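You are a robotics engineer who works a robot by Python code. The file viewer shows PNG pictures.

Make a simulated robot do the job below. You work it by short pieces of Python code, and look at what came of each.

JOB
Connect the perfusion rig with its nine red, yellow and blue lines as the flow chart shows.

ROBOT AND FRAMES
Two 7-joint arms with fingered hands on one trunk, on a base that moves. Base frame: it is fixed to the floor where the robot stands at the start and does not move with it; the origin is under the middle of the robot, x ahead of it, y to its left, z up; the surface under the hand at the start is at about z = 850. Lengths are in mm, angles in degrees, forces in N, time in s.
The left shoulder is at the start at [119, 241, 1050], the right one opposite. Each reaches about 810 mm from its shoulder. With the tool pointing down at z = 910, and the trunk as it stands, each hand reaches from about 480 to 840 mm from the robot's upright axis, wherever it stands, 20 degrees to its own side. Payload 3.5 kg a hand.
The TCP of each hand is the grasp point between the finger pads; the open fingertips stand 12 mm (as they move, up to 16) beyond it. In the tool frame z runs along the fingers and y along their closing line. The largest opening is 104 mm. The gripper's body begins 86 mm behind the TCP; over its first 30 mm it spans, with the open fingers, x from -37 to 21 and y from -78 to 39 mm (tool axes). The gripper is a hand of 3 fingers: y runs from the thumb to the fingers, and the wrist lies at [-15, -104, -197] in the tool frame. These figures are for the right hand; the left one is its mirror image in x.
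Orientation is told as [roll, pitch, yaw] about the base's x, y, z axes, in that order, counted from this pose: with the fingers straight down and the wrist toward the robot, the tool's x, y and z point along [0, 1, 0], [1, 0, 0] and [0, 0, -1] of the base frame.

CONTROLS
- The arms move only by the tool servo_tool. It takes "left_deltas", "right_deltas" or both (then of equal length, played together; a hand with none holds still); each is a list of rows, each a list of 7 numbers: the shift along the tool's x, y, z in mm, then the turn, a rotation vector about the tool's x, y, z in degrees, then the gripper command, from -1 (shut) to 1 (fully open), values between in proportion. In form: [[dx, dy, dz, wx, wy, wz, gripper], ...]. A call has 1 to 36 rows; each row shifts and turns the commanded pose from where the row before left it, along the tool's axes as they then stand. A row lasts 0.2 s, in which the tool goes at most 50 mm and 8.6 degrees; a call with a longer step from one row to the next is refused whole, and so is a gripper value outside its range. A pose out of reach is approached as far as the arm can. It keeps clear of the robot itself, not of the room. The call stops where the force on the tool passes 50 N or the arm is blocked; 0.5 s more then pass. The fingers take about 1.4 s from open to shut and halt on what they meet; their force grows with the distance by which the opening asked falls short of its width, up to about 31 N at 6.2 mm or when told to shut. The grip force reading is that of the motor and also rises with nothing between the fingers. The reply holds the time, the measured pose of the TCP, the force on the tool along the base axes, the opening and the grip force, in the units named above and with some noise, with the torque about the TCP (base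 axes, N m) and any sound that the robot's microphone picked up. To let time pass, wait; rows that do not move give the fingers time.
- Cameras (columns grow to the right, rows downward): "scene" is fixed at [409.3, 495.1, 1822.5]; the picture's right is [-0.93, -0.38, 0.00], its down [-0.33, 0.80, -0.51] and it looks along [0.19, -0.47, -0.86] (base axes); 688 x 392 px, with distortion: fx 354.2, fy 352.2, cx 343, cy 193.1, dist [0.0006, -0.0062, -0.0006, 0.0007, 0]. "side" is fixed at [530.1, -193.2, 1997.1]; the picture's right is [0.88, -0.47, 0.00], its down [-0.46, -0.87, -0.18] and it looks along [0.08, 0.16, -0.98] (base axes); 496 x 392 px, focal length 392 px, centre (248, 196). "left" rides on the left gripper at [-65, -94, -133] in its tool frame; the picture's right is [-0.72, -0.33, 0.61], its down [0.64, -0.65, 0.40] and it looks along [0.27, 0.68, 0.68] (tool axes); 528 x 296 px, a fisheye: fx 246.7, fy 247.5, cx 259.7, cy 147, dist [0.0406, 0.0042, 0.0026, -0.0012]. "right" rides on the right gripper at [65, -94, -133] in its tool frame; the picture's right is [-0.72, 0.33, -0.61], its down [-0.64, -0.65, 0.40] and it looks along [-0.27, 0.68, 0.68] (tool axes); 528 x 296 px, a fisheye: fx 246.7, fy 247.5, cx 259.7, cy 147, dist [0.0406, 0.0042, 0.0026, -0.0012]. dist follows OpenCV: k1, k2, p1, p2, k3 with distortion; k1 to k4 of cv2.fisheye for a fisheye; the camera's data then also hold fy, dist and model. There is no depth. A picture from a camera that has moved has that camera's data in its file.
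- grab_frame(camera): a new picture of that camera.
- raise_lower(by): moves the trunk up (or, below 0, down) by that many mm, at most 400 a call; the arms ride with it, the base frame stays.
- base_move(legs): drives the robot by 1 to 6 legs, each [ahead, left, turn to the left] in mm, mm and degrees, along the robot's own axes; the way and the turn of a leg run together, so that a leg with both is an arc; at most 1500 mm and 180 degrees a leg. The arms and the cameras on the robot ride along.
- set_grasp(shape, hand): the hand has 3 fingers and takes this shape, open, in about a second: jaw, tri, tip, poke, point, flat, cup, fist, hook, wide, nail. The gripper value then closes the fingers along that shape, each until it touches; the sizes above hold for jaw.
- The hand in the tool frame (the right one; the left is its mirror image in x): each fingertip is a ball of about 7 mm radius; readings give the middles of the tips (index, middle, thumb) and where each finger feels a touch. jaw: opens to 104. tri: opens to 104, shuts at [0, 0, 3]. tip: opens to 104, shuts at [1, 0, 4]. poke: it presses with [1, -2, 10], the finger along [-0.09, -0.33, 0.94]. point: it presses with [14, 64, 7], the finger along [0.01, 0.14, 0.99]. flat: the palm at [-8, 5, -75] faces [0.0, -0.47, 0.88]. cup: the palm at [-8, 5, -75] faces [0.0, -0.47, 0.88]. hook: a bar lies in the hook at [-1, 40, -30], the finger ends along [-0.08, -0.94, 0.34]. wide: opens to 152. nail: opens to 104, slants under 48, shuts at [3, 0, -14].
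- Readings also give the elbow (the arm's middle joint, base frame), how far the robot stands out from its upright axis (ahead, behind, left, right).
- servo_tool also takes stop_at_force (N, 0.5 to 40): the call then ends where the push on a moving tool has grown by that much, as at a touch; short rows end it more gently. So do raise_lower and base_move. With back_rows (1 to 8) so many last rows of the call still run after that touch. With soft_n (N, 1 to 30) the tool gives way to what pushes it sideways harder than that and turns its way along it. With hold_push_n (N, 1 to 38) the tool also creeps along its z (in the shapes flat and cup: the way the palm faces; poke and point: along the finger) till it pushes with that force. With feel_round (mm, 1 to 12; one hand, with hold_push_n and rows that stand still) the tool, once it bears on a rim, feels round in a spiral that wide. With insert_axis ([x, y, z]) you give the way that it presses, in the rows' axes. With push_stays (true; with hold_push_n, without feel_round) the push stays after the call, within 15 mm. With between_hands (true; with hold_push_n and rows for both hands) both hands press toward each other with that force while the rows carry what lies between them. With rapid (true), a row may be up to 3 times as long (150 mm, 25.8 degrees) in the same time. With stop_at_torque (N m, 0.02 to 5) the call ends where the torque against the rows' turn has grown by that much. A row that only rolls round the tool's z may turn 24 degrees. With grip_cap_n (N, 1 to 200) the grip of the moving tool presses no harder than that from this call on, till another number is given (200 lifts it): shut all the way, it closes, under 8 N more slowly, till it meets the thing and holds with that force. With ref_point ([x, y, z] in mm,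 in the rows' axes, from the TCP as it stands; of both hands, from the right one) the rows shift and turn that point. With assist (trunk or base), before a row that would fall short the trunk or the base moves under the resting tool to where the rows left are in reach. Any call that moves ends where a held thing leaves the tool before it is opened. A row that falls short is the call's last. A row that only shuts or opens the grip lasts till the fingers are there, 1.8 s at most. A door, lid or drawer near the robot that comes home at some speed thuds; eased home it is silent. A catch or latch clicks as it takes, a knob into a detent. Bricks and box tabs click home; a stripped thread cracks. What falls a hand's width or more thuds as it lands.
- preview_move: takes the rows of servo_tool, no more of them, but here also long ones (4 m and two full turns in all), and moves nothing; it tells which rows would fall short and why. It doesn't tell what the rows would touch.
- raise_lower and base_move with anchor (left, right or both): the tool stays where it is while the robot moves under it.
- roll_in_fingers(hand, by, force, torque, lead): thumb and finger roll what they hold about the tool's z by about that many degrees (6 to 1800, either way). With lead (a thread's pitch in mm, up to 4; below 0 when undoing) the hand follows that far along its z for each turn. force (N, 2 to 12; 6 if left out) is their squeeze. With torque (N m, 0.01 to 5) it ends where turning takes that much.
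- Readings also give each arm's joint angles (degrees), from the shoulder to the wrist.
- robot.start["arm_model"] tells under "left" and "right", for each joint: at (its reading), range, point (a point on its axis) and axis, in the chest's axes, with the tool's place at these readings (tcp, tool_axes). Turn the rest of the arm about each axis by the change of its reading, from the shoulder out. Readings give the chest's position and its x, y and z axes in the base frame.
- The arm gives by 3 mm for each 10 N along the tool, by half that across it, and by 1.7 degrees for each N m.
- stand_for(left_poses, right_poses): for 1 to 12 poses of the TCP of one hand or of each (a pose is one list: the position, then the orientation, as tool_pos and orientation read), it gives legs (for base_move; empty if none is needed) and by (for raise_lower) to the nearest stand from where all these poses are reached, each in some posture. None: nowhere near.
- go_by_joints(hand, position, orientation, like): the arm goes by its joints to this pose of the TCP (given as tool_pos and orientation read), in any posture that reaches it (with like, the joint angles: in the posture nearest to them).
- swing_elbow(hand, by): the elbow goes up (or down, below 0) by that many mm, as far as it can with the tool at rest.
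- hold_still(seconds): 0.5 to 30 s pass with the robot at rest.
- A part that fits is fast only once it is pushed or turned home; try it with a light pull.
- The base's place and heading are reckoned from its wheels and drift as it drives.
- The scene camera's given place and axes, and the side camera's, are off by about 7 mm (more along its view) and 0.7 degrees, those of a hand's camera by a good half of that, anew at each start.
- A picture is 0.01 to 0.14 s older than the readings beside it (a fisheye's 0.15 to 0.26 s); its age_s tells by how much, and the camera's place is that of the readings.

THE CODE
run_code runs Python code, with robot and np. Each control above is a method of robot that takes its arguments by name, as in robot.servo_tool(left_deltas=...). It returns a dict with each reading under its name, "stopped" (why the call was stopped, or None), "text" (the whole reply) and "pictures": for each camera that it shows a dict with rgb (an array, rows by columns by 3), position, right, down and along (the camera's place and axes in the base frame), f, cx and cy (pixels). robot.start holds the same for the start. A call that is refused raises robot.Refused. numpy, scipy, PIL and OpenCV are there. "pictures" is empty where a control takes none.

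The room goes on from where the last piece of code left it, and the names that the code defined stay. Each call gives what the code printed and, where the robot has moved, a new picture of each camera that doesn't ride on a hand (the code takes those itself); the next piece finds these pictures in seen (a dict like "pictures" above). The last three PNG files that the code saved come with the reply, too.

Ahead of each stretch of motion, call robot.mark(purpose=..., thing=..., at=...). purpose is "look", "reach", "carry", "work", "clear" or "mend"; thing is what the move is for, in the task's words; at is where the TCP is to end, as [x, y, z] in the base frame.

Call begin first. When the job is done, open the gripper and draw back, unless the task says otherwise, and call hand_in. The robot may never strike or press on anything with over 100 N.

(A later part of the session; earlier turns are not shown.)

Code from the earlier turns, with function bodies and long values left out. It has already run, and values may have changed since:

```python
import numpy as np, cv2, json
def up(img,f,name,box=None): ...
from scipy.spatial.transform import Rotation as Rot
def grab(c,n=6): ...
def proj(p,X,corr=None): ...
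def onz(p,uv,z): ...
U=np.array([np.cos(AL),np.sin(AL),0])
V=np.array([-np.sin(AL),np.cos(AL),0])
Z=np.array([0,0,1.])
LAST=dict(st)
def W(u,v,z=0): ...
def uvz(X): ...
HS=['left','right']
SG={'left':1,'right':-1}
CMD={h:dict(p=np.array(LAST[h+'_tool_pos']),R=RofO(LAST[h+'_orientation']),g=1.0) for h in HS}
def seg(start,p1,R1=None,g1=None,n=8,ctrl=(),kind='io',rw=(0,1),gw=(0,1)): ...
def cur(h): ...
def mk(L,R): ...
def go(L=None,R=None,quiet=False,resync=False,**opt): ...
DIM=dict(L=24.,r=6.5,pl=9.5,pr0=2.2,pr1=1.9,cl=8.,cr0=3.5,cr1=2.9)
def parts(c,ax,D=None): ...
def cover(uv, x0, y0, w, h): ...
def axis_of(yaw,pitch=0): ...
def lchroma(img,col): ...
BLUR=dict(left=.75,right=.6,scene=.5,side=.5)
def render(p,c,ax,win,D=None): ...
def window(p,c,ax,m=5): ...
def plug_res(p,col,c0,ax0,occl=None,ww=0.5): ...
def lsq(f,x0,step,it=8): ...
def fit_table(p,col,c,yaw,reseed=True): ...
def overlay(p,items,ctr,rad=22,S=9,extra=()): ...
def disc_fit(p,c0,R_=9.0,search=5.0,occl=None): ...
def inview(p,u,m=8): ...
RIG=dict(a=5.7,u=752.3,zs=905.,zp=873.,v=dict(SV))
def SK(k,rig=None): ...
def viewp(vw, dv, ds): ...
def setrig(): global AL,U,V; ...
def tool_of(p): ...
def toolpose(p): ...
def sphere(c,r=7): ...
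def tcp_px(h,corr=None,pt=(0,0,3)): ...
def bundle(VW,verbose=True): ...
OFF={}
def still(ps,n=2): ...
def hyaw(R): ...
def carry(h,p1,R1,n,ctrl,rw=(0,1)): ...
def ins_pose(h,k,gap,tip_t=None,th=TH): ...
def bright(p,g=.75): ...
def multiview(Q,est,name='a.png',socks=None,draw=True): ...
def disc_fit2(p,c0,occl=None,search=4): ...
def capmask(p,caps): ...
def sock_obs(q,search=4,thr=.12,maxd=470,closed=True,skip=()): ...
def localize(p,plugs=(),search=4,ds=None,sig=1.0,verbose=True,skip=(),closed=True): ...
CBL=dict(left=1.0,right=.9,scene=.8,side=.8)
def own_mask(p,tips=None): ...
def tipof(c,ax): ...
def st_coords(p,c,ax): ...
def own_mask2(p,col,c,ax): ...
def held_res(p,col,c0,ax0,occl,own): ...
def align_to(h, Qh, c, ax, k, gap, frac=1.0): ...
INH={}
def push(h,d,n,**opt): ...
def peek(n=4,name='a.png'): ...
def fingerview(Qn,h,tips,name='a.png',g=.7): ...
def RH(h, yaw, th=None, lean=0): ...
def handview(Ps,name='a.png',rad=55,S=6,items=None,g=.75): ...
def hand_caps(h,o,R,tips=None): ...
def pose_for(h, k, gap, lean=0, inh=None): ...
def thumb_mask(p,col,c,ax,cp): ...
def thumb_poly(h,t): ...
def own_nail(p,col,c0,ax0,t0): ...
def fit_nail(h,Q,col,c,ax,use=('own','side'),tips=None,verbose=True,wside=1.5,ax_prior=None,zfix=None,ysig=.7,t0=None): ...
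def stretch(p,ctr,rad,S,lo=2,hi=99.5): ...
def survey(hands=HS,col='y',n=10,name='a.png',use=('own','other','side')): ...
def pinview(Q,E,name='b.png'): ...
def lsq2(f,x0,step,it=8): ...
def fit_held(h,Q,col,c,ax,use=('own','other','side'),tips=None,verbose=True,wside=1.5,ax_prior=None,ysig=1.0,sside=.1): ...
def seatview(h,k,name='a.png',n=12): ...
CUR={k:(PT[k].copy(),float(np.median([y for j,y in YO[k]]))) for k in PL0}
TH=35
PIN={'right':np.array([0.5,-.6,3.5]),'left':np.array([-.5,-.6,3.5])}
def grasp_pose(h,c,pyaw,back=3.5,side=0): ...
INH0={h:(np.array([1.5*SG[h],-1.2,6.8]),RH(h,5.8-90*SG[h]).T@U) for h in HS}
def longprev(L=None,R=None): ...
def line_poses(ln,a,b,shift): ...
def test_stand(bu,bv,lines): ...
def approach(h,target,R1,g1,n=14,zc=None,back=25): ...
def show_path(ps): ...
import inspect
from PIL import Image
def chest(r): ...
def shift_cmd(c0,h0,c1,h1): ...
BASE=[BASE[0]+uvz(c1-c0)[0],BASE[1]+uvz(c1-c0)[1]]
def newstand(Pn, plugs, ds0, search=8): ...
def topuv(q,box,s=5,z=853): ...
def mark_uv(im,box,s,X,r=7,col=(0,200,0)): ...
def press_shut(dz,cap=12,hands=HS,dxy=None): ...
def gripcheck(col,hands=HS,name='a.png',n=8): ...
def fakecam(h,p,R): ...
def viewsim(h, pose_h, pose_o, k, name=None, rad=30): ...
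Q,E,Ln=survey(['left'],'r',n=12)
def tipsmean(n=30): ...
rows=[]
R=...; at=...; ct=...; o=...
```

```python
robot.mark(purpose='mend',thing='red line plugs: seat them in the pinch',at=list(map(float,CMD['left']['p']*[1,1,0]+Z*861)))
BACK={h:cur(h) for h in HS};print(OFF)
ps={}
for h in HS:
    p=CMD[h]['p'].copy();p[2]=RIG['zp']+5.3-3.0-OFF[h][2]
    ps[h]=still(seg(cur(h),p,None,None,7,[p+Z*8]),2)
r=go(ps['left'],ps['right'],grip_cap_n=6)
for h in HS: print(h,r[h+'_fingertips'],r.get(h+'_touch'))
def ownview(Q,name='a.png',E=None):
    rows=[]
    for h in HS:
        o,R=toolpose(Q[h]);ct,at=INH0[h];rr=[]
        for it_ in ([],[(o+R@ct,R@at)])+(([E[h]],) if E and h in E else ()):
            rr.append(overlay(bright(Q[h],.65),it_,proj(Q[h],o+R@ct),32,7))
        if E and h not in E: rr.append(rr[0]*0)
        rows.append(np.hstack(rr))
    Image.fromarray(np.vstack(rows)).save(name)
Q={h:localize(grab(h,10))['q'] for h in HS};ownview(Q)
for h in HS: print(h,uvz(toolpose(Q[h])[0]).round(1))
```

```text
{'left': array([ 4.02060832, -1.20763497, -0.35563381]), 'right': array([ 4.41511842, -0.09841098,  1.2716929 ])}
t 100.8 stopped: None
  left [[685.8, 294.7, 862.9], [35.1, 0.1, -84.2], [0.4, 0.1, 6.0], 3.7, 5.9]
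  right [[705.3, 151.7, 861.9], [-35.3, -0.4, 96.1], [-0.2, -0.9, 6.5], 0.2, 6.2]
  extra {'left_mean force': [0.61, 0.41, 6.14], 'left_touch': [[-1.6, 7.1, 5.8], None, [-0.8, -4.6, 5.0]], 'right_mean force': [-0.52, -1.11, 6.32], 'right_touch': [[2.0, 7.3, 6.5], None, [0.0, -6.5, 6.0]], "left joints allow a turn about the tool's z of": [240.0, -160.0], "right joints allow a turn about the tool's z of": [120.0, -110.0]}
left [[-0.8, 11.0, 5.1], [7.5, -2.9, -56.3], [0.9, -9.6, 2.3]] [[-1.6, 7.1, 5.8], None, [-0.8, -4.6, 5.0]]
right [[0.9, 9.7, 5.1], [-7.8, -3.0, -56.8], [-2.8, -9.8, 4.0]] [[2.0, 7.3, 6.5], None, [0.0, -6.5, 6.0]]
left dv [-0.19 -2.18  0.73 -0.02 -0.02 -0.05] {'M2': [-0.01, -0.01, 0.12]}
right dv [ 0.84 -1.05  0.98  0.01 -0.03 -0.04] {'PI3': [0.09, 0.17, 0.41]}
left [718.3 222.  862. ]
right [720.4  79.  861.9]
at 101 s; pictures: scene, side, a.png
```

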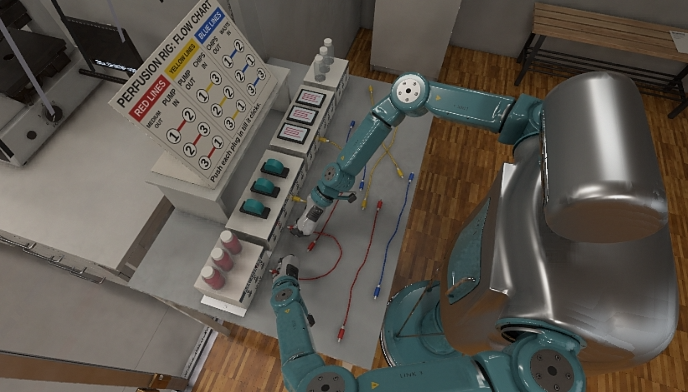

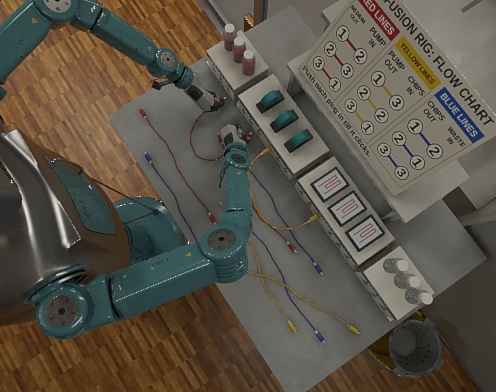

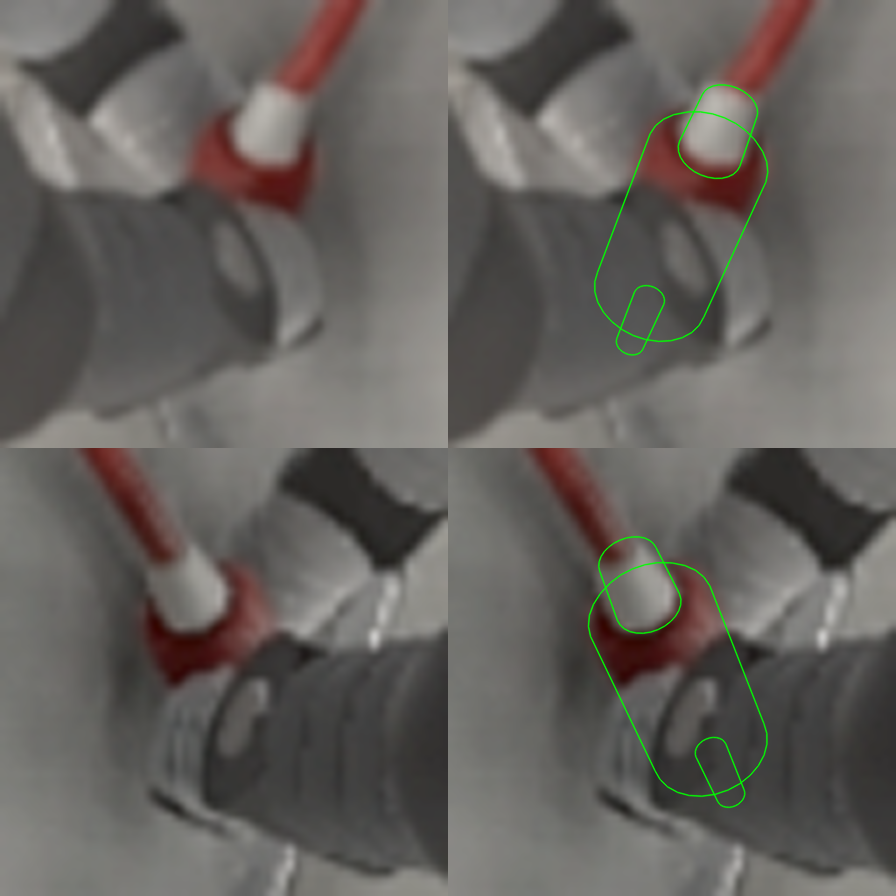

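```python
robot.mark(purpose='carry',thing='red line to MEDIUM OUT 3',at=list(map(float,pose_for('left','M3',7)[0])))
INH['left']=(INH0['left'][0]+[0,1.5,0],INH0['left'][1])
pL=pose_for('left','M3',7);pR=pose_for('right','PI1',12);pRw=(pR[0]+W(0,-60,20),pR[1])
pl=seg(cur('left'),pL[0]-OFF['left'],pL[1],None,6,[CMD['left']['p']+Z*33])
pr=seg(cur('right'),pRw[0]-OFF['right'],pRw[1],None,6)
r=go(still(pl),still(pr))
for h in HS: print(h,r[h+'_fingertips'],r.get(h+'_touch'))
Q,E,Ln=survey(['left'],'r',n=14);pinview(Q,E);ownview(Q,'c.png',E)
```

```text
t 102.5 stopped: None
  left [[690.5, 297.2, 896.7], [34.9, 0.0, -84.3], [-0.1, -0.2, 0.7], 4.0, 3.1]
  right [[702.8, 154.2, 916.1], [-34.9, -0.2, 95.9], [-0.4, 0.6, -0.1], 0.3, 2.8]
  extra {'left_mean force': [0.11, -0.07, 0.46], 'left_touch': [[-2.0, 7.2, 5.3], None, [-2.4, -5.2, 5.6]], 'right_mean force': [0.03, 0.38, -0.32], 'right_touch': [[1.1, 5.4, 6.1], None, [1.4, -5.2, 5.3]], "left joints allow a turn about the tool's z of": [250.0, -250.0], "right joints allow a turn about the tool's z of": [160.0, -10.0]}
left [[-1.0, 12.3, 4.5], [7.8, -3.8, -53.9], [-1.0, -9.7, 2.9]] [[-2.0, 7.2, 5.3], None, [-2.4, -5.2, 5.6]]
right [[1.1, 10.7, 5.7], [-7.9, -3.0, -53.6], [-0.5, -10.6, 4.2]] [[1.1, 5.4, 6.1], None, [1.4, -5.2, 5.3]]
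left dv [-0.78 -2.03  1.37 -0.1  -0.03 -0.08] {'M2': [-0.0, -0.01, 0.13], 'PI3': [-0.03, -0.03, 0.25], 'PO3': [-0.1, -0.04, 0.25]}
right dv [ 0.97 -1.59 -0.71  0.    0.01 -0.1 ] {'M3': [0.04, 0.04, 0.15], 'PI3': [-0.07, -0.0, 0.2]}
left rigid prediction [-7.6 -0.6 -0.1]
left in tool [0.4 0.9 8.8] yaw 0.5 pitch 4.2 tips above axis 3.7 along -3.8 e 0.8 shifts [ 0.14 -0.67 -0.03  0.07 -0.13 -0.16]
   tip-socket M3 [-7.4 -0.9 -0.7] off [ 3.4 -1.7 -0.4]
at 103 s; pictures: scene, side, a.png, b.png, c.png
```

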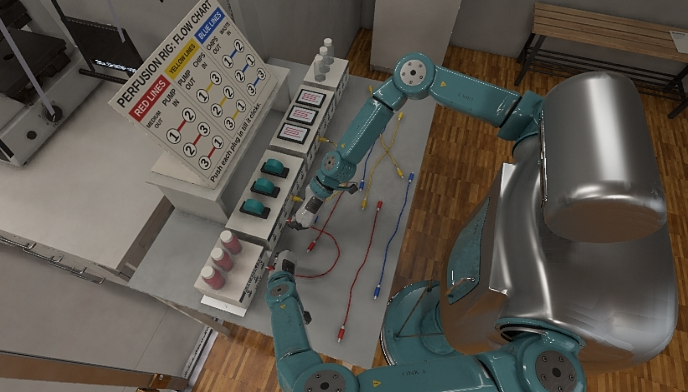

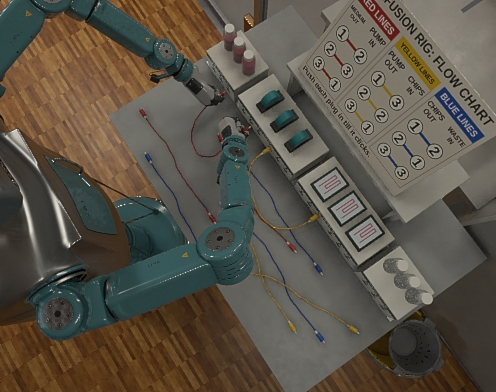

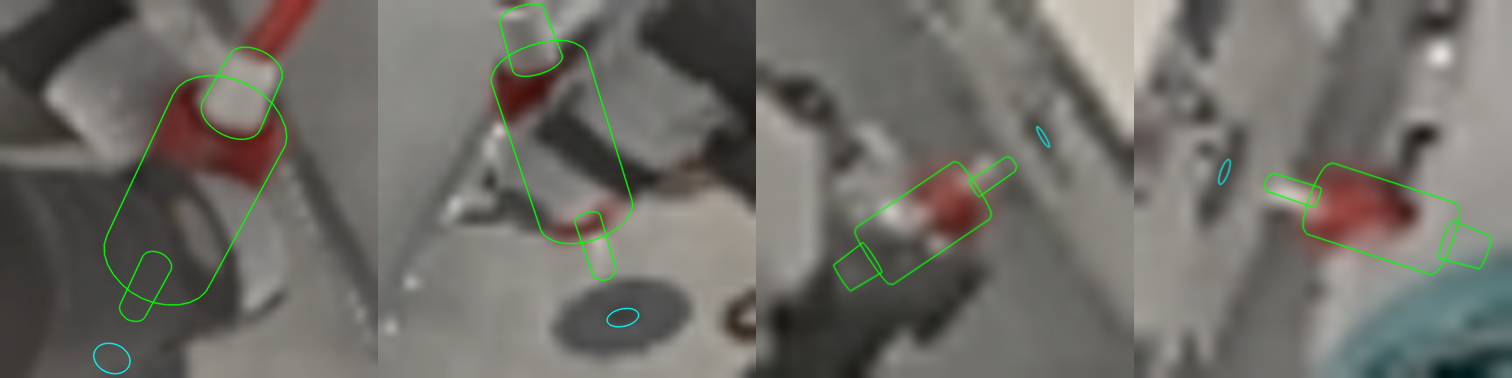

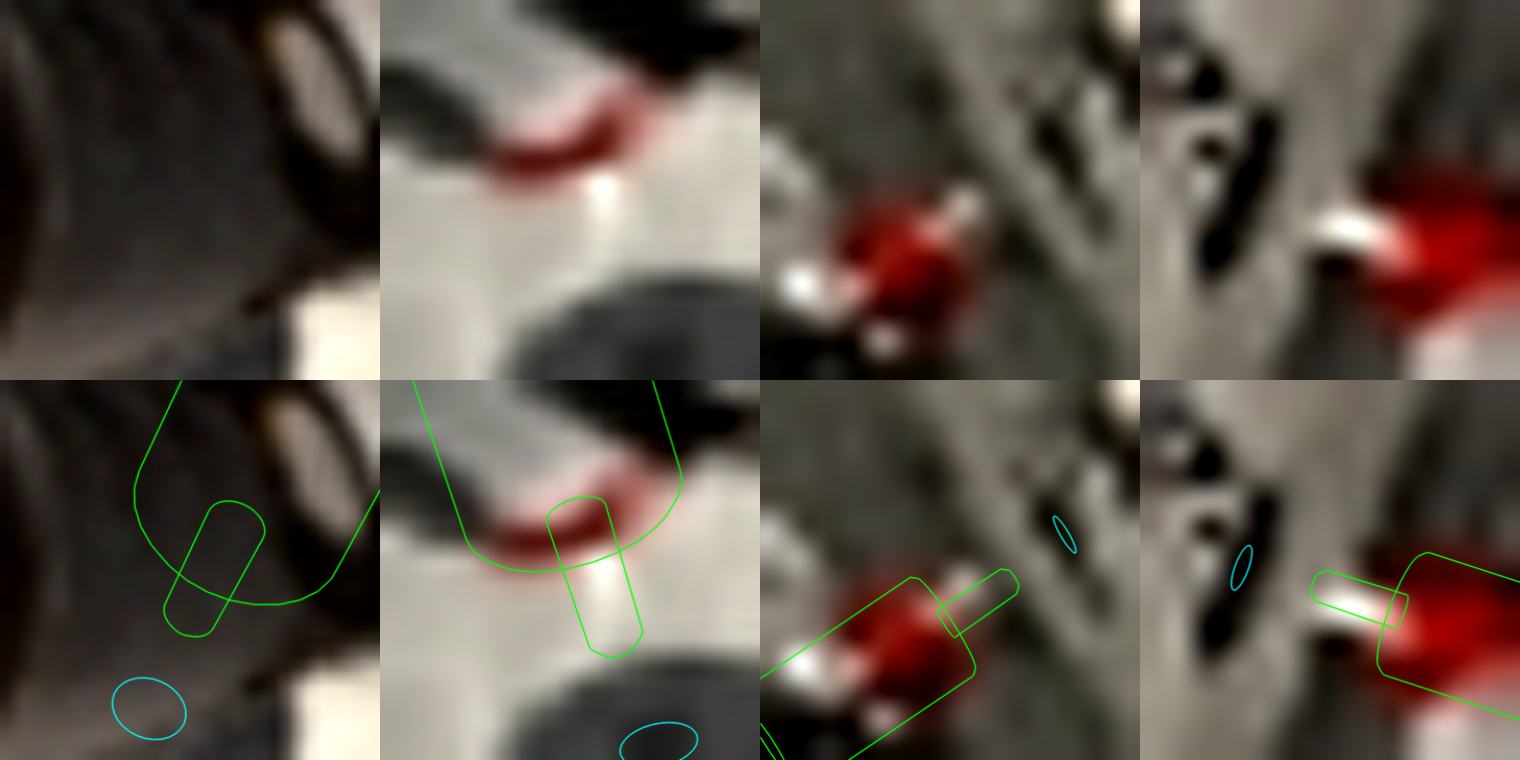

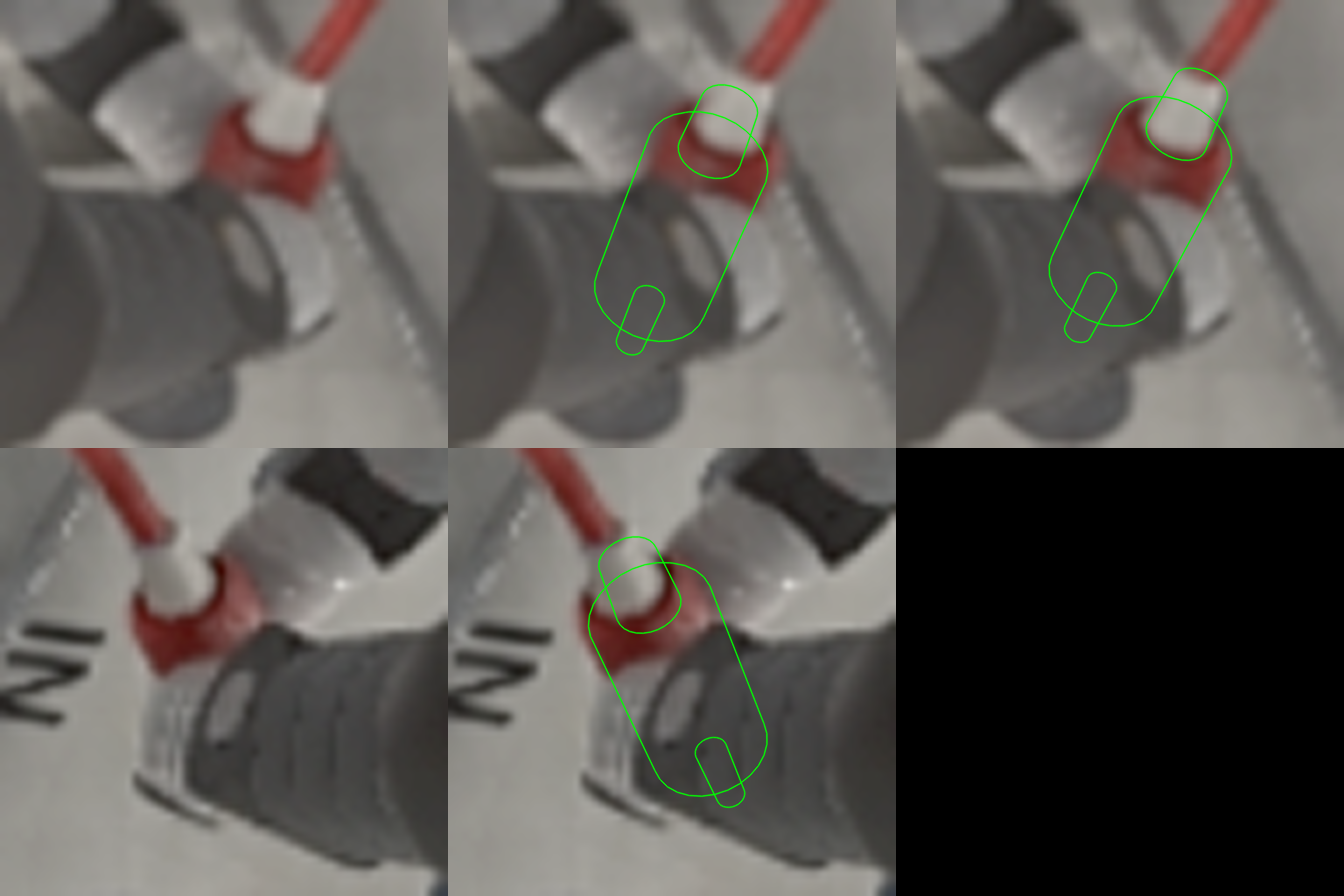

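```python
h='left';c,ax=E[h];c=c+V*.4
def setinh(h,c,ax): o,R=toolpose(Q[h]);INH[h]=(R.T@(c-o),R.T@ax)
setinh(h,c,ax)
p1,R1=align_to(h,Q[h],c,ax,'M3',2.0,.7)
robot.mark(purpose='work',thing='red plug into MEDIUM OUT 3',at=list(map(float,p1+U*12)))
r=go(still(seg(cur(h),p1,R1,None,3)),None,grip_cap_n=10)
print(r['left_fingertips'])
Q,E,Ln=survey(['left'],'r',n=14);pinview(Q,E)
```

```text
t 103.6 stopped: None
  left [[696.9, 298.6, 899.1], [32.0, -0.2, -84.3], [0.1, -0.2, -0.3], 3.7, 4.6]
  right [[702.9, 154.3, 916.2], [-34.9, -0.2, 95.9], [-0.6, 0.4, -0.7], 0.0, 2.8]
  extra {'left_mean force': [0.26, -0.49, -0.27], 'left_touch': [[-2.2, 6.9, 6.3], None, [-1.9, -4.6, 4.7]], 'right_mean force': [0.11, -0.2, 0.39], 'right_touch': [[0.9, 6.5, 6.0], None, [-0.4, -5.3, 5.9]], "left joints allow a turn about the tool's z of": [250.0, -250.0]}
[[-0.6, 11.5, 5.4], [7.8, -3.0, -55.6], [-1.0, -9.7, 2.9]]
left dv [ 0.62 -0.74  0.33  0.09 -0.01 -0.04] {'M2': [-0.05, 0.0, 0.13], 'PI2': [0.06, -0.0, 0.25], 'PI3': [0.17, -0.01, 0.25]}
right dv [ 0.55 -1.98 -0.45 -0.03  0.   -0.05] {'PI3': [-0.03, 0.05, 0.21]}
left rigid prediction [-1.6  0.6  0.6]
left in tool [-0.   0.5  9.3] yaw 1.1 pitch -0.0 tips above axis 3.9 along -3.4 e 0.8 shifts [-0.09 -0.4   0.03  0.04 -0.07 -0.05]
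   tip-socket M3 [-1.7  0.8 -0.5] off [ 3.8 -1.2  0.2]
at 104 s; pictures: scene, side, a.png, b.png
```

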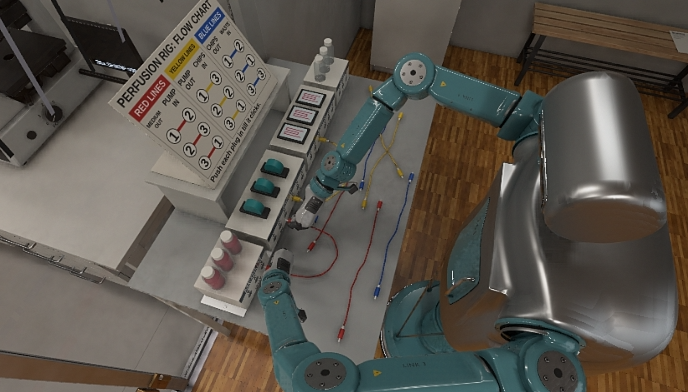

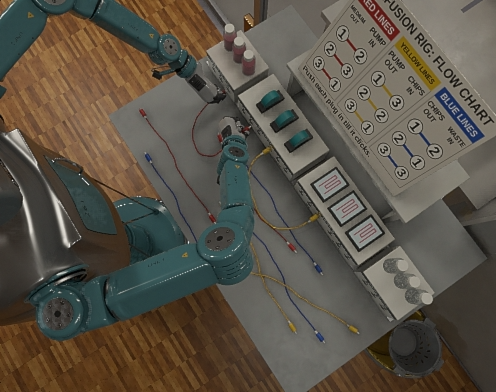

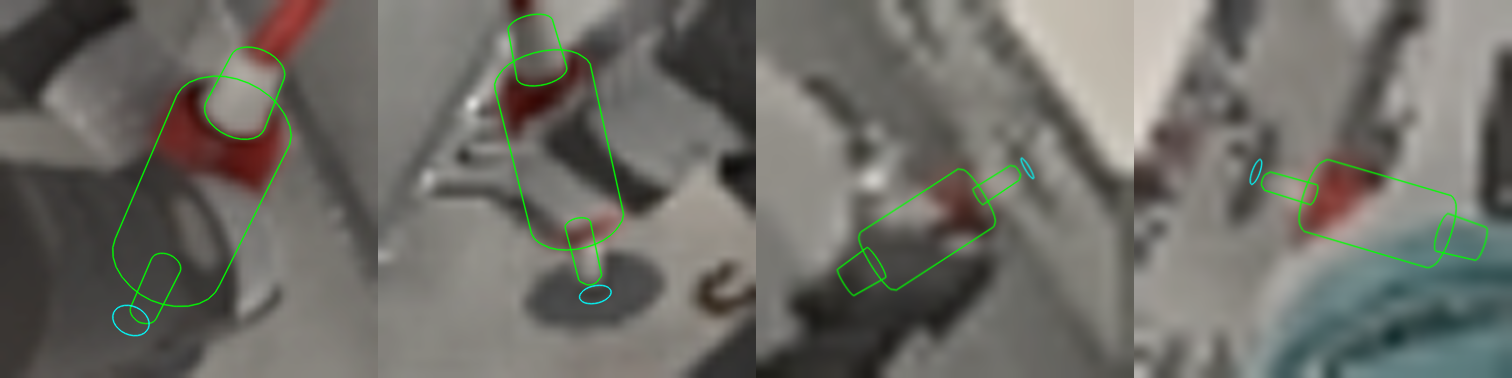

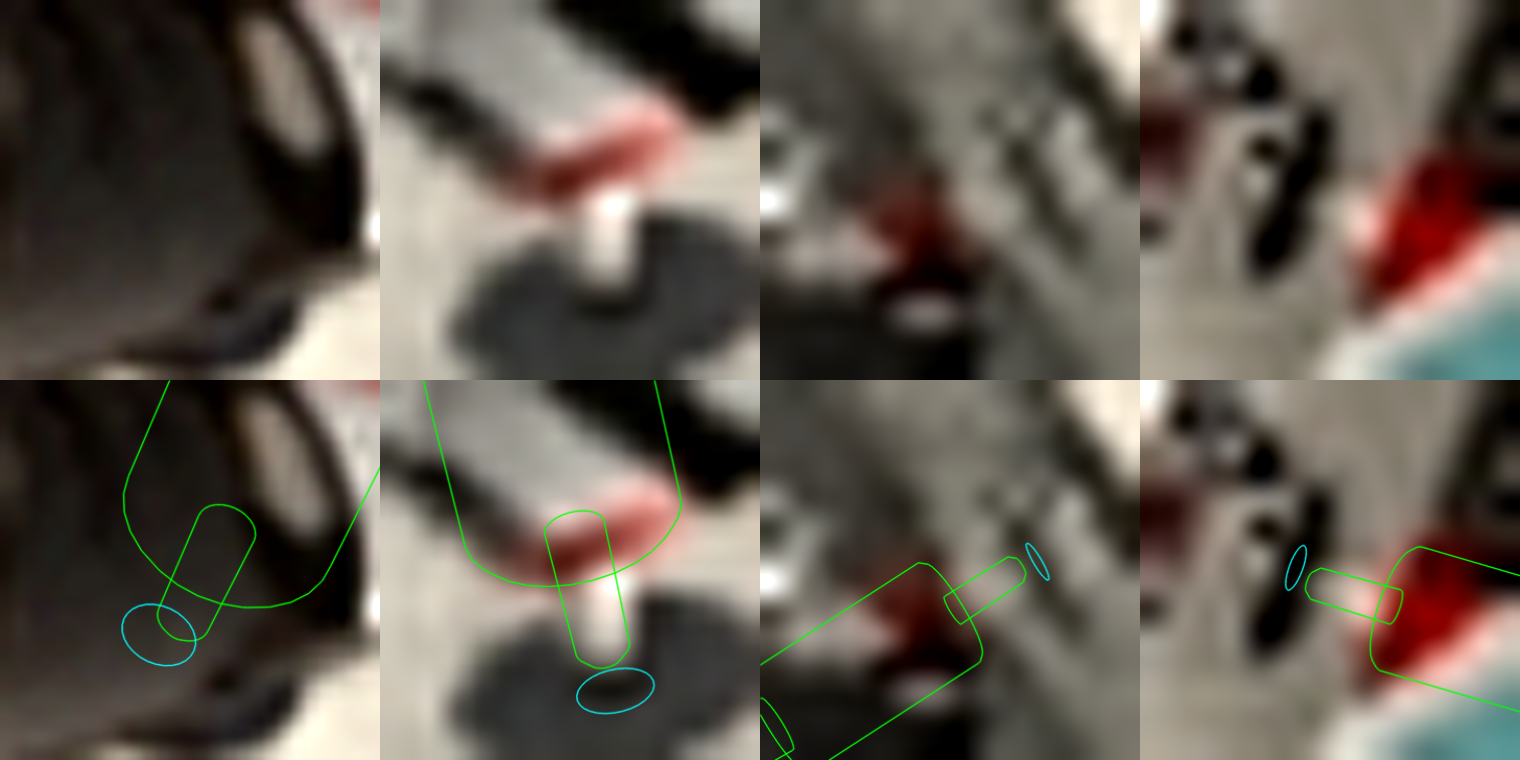

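```python
def enter(h,dv=0,dz=0,gap=2,depth=5.0,cap=14):
    p0=CMD[h]['p'].copy();a=seg(cur(h),p0+W(.7,dv,dz),n=1,kind='lin');n=int(np.ceil(gap+depth-.7))
    ps=a+seg(a[-1],p0+W(gap+depth,dv,dz),n=n,kind='lin');pr=np.array(LAST[h+'_tool_pos']);last=ps[-1]
    r=go(still(ps) if h=='left' else None,still(ps) if h=='right' else None,quiet=True,stop_at_force=3.5,grip_cap_n=cap)
    print('t',r['t'],r['stopped']);print(h,'moved',uvz(np.array(r[h+'_tool_pos'])-pr).round(1),'F',uvz(r.get(h+'_mean force',r[h+'_wrist_force'])).round(1),'g',r[h+'_grasp_force'],r[h+'_fingertips'],r.get('heard'))
    return r
setinh('left',*E['left'])
r=enter('left',-.5,0.1,1.7)
Q,E,Ln=survey(['left'],'r',n=12);pinview(Q,E)
```

```text
t 105.3 stopped in row 7 (left hand): the held thing left the tool; the commanded pose is now the measured one
left moved [ 5.3 -0.3 -1.6] F [ 0.2  0.4 -0.2] g 6.1 [[-2.2, 4.4, 3.4], [8.4, -3.4, -47.5], [0.0, -7.5, 3.2]] None
left dv [ 0.48 -1.39  0.1  -0.01 -0.01 -0.  ] {'M2': [-0.01, -0.03, 0.15], 'PI2': [0.01, 0.08, 0.25]}
right dv [ 1.   -1.56 -0.83 -0.04  0.01 -0.08] {'M3': [-0.01, 0.04, 0.18], 'PI3': [-0.03, 0.02, 0.21]}
left rigid prediction [ 1.9 -0.4 -1.3]
left in tool [-1.7  0.3  8.6] yaw -3.1 pitch 7.1 tips above axis 5.0 along -1.8 e 0.55 shifts [ 0.01 -0.01  0.02 -0.02  0.07  0.04]
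   tip-socket M3 [ 0.  -1.7  1. ] off [ 3.  -2.2  0.7]
at 106 s; pictures: scene, side, a.png, b.png
```

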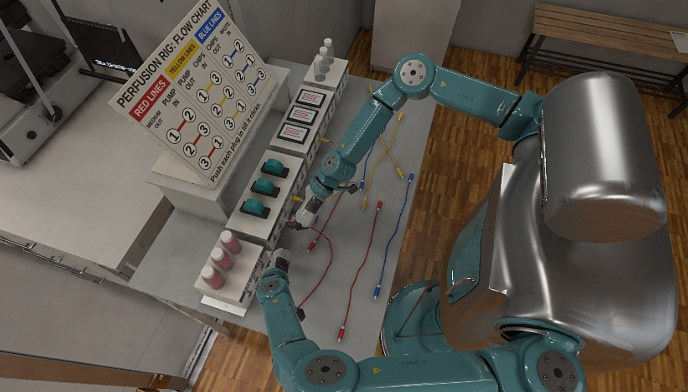

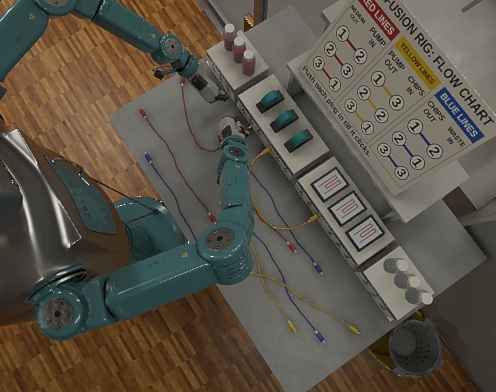

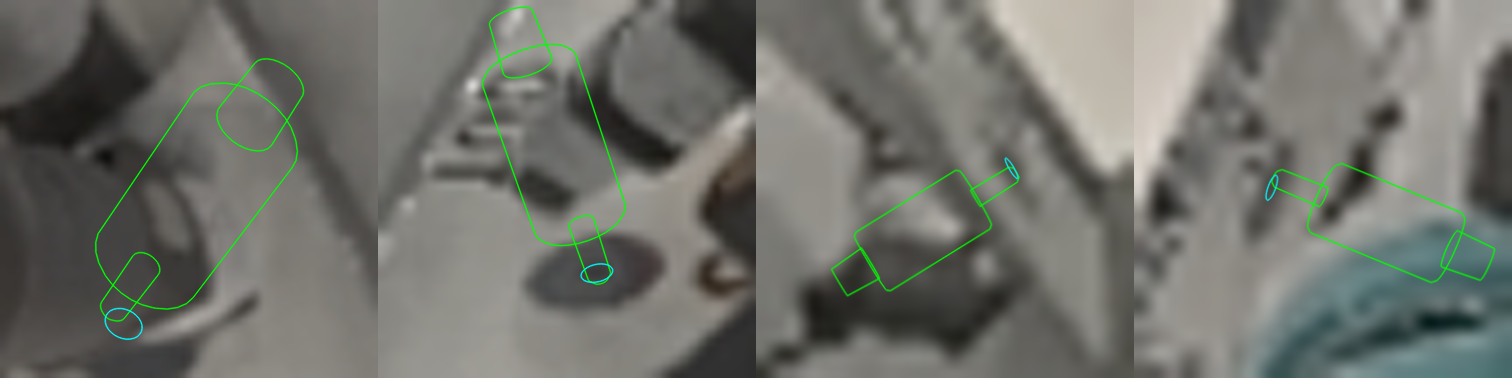

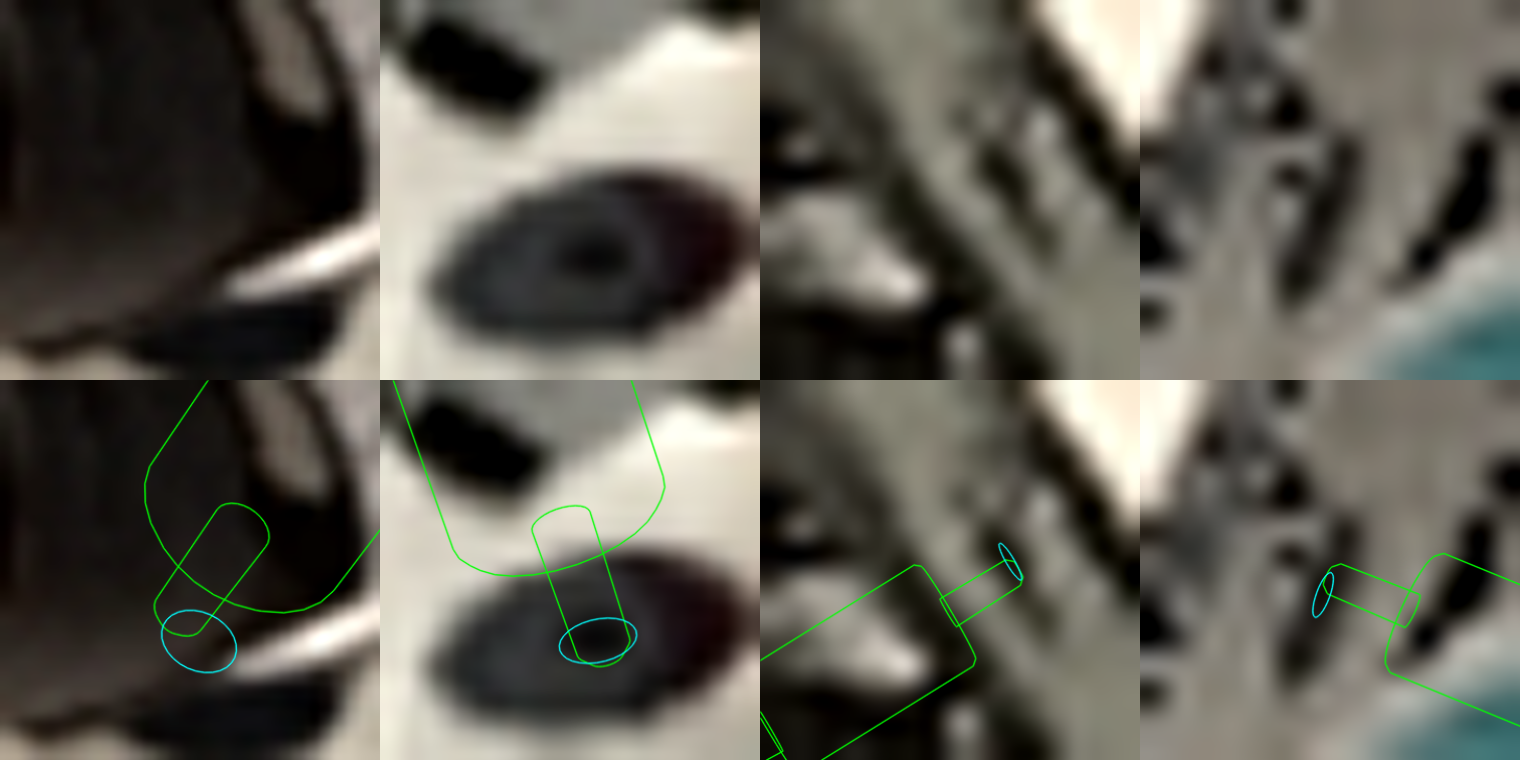

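```python
up(bright(Q['side'])['rgb'],7,'a.png',(130,30,290,180))
up(bright(Q['scene'])['rgb'],7,'b.png',(230,220,400,370))
Image.fromarray(np.vstack([cv2.resize(bright(Q[h])['rgb'],None,fx=2.2,fy=2.2,interpolation=cv2.INTER_CUBIC) for h in HS])).save('c.png')
print(uvz(onz(Q['side'],np.array([184,80.]),856.6)))
```

```text
[666.06210583 341.06033339 856.6       ]
at 106 s; pictures: a.png, b.png, c.png
```

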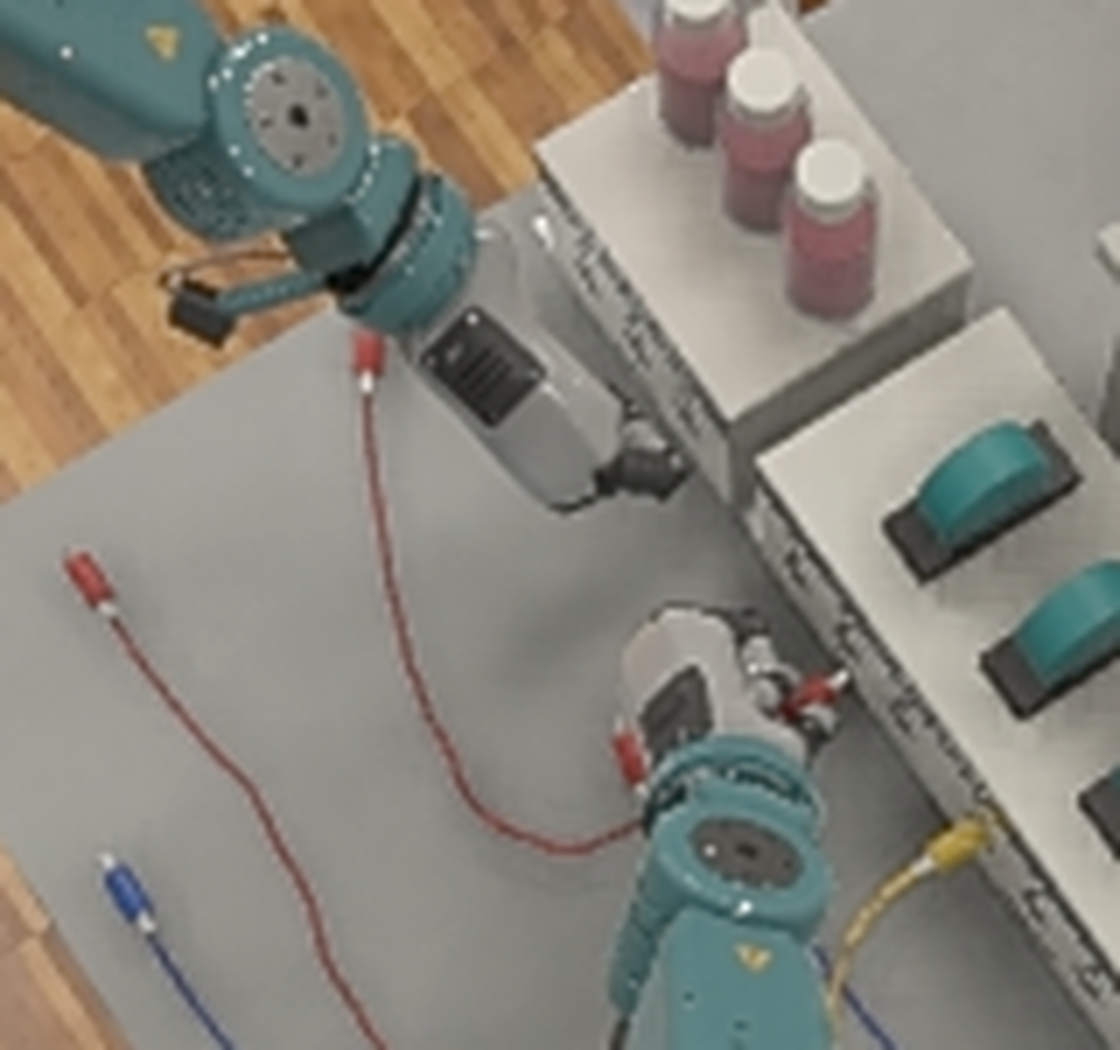

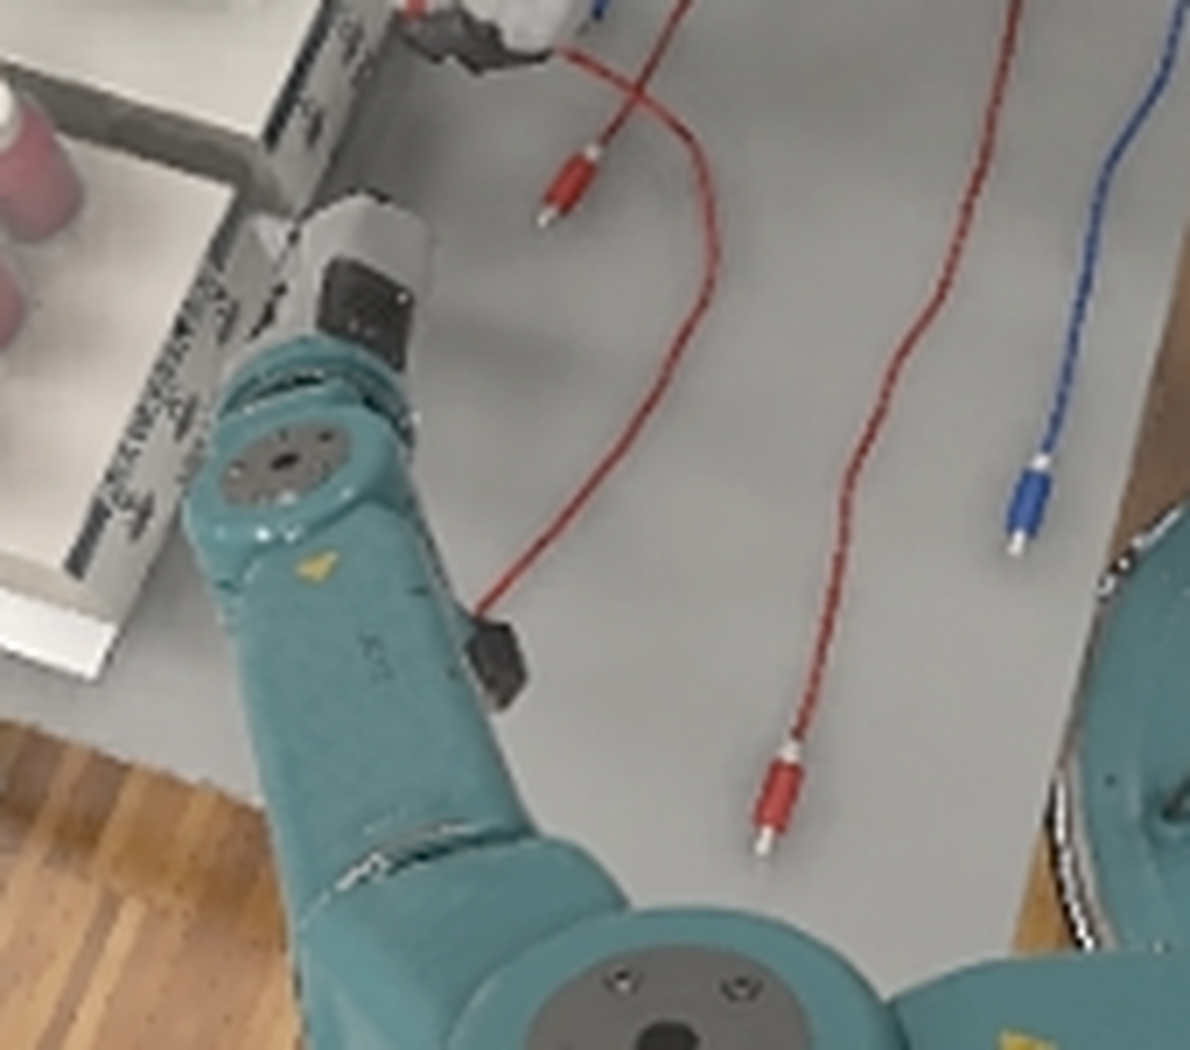

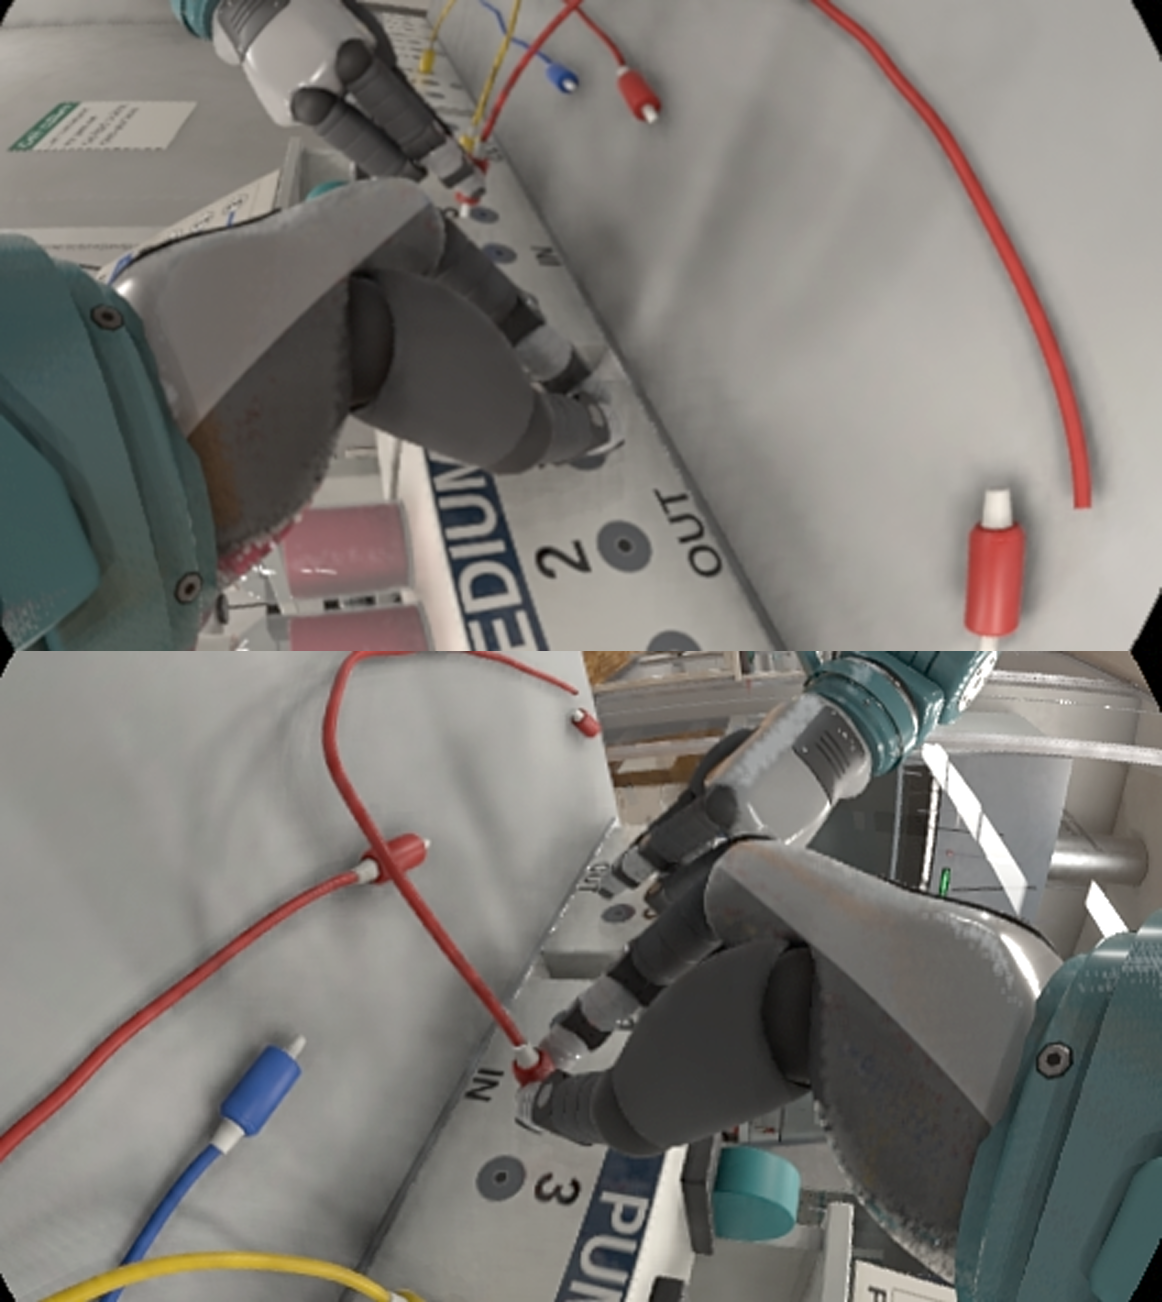

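```python
Pn={c:grab(c,12) for c in ['left','right','side','scene']}
c0=onz(Pn['side'],np.array([130+368/7,30+355/7]),RIG['zp']);f=fit_table(Pn['side'],'r',c0,65,reseed=False);print(uvz(f[0]).round(1),f[1:])
CUR['R2L']=(f[0],f[1])
def setup(th,lean):
    global TH,LEAN,INH0
    TH=th;LEAN=lean;INH0={}
    for h in HS:
        R=RH(h,-90*SG[h],lean=LEAN);ax=R.T@np.array([1.,0,0]);INH0[h]=(PIN[h]+[0,1.0,0]+ax*3.5-R.T@Z*1.3,ax)
def grasp_pose(h,c,pyaw,back=3.5,side=0):
    # true TCP pose at which the fingertips just touch the table
    R=RH(h,pyaw-90*SG[h],lean=LEAN);p=np.array(c)-axis_of(pyaw)*back+R[:,1]*side-R@PIN[h];p[2]=RIG['zp']+1.2-(R@[0,0,4.0])[2];return p,R
def pose_for(h,k,gap,lean=None,inh=None):
    ct,at=inh or INH[h];R=RH(h,RIG['a']-90*SG[h],lean=LEAN if lean is None else lean);ax=R@at;w=np.cross(ax,U);n=np.linalg.norm(w)
    if n>1e-6: R=Rot.from_rotvec(w/n*np.arcsin(n)).as_matrix()@R
    return SK(k)-U*gap-R@tipof(ct,at),R
for th in (35,45,52):
    setup(th,-4);print(th,INH0['left'],grasp_pose('left',*CUR['R2L'])[0][2])
    CUR['R2R']=(W(722,79,RIG['zp']),5.8)
    test_stand(*BASE,[('R2','M3','PI1'),('R1','M2','PI3'),('R3','M1','PI2')])
    test_stand(150,-250,[('Y3','PO2','CI2'),('Y2','PO3','CI1'),('B1','CO1','W2'),('B2','CO2','W1')])
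print(LAST['left_joints'] if 'left_joints' in LAST else [k for k in LAST])
```

```text
[661.6 345.5 856.6] (np.float64(63.093631970400914), np.float64(1.8081782382240899))
35 (array([1.62319915, 0.30931658, 6.56982115]), array([8.19152044e-01, 2.21503715e-16, 5.73576436e-01])) 861.1007659029732
137.93827400339273 102.31699385010867 R2: l=ok r=ok || R1: l=ok r=ok || R3: l=ok r=ok
150 -250 Y3: l=ok r=ok || Y2: l=ok r=ok || B1: l=ok r=ok || B2: l=ok r=ok
45 (array([1.05787414, 0.30931658, 6.89187333]), array([7.07106781e-01, 2.21503715e-16, 7.07106781e-01])) 860.6536765970816
137.93827400339273 102.31699385010867 R2: l=ok r=ok || R1: l=row 2 (row 2: the arm would meet the other arm; short by 33.0 mm and 0.0 de r=ok || R3: l=ok r=ok
150 -250 Y3: l=row 1, 2, 3 (row 1: joint 2, 6 at its end (1 is at the shoulder); short by  r=ok || Y2: l=ok r=ok || B1: l=ok r=ok || B2: l=row 5 (row 5: the arm would meet the other arm; short by 6.0 mm and 2.0 deg r=ok
52 (array([0.6328966 , 0.30931658, 7.05644792]), array([6.15661475e-01, 2.21503715e-16, 7.88010754e-01])) 860.2887863983142
137.93827400339273 102.31699385010867 R2: l=ok r=ok || R1: l=row 2 (row 2: the arm would meet the other arm; short by 59.0 mm and 0.0 de r=ok || R3: l=ok r=ok
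150 -250 Y3: l=row 1, 2, 3, 4 (row 1: joint 2, 6 at its end (1 is at the shoulder); short  r=ok || Y2: l=ok r=ok || B1: l=ok r=ok || B2: l=row 5 (row 5: the arm would meet the other arm; short by 5.0 mm and 2.0 deg r=ok
['stopped', 'text', 't', 'left_tool_pos', 'left_orientation', 'left_wrist_force', 'left_ft_torque', 'left_grip_width', 'left_grasp_force', 'left_shape', 'left_fingertips', 'left_joint angles', 'left_elbow', 'right_tool_pos', 'right_orientation', 'right_wrist_force', 'right_ft_torque', 'right_grip_width', 'right_grasp_force', 'right_shape', 'right_fingertips', 'right_joint angles', 'right_elbow', 'trunk travel left (down, up)', 'robot x, y, heading', 'stands out', 'chest position', 'chest axes', 'pictures', 'arm_model', "left joints allow a turn about the tool's z of", "right joints allow a turn about the tool's z of", 'left_mean force', 'right_mean force', 'stopped in row 7 (left hand)', 'left_touch', 'right_touch', 'stopped in row 5 (right hand)', 'stopped in row 7 (right hand)', 'heard', 'stopped in row 8 (left hand)']
at 106 s; pictures: scene, side
```

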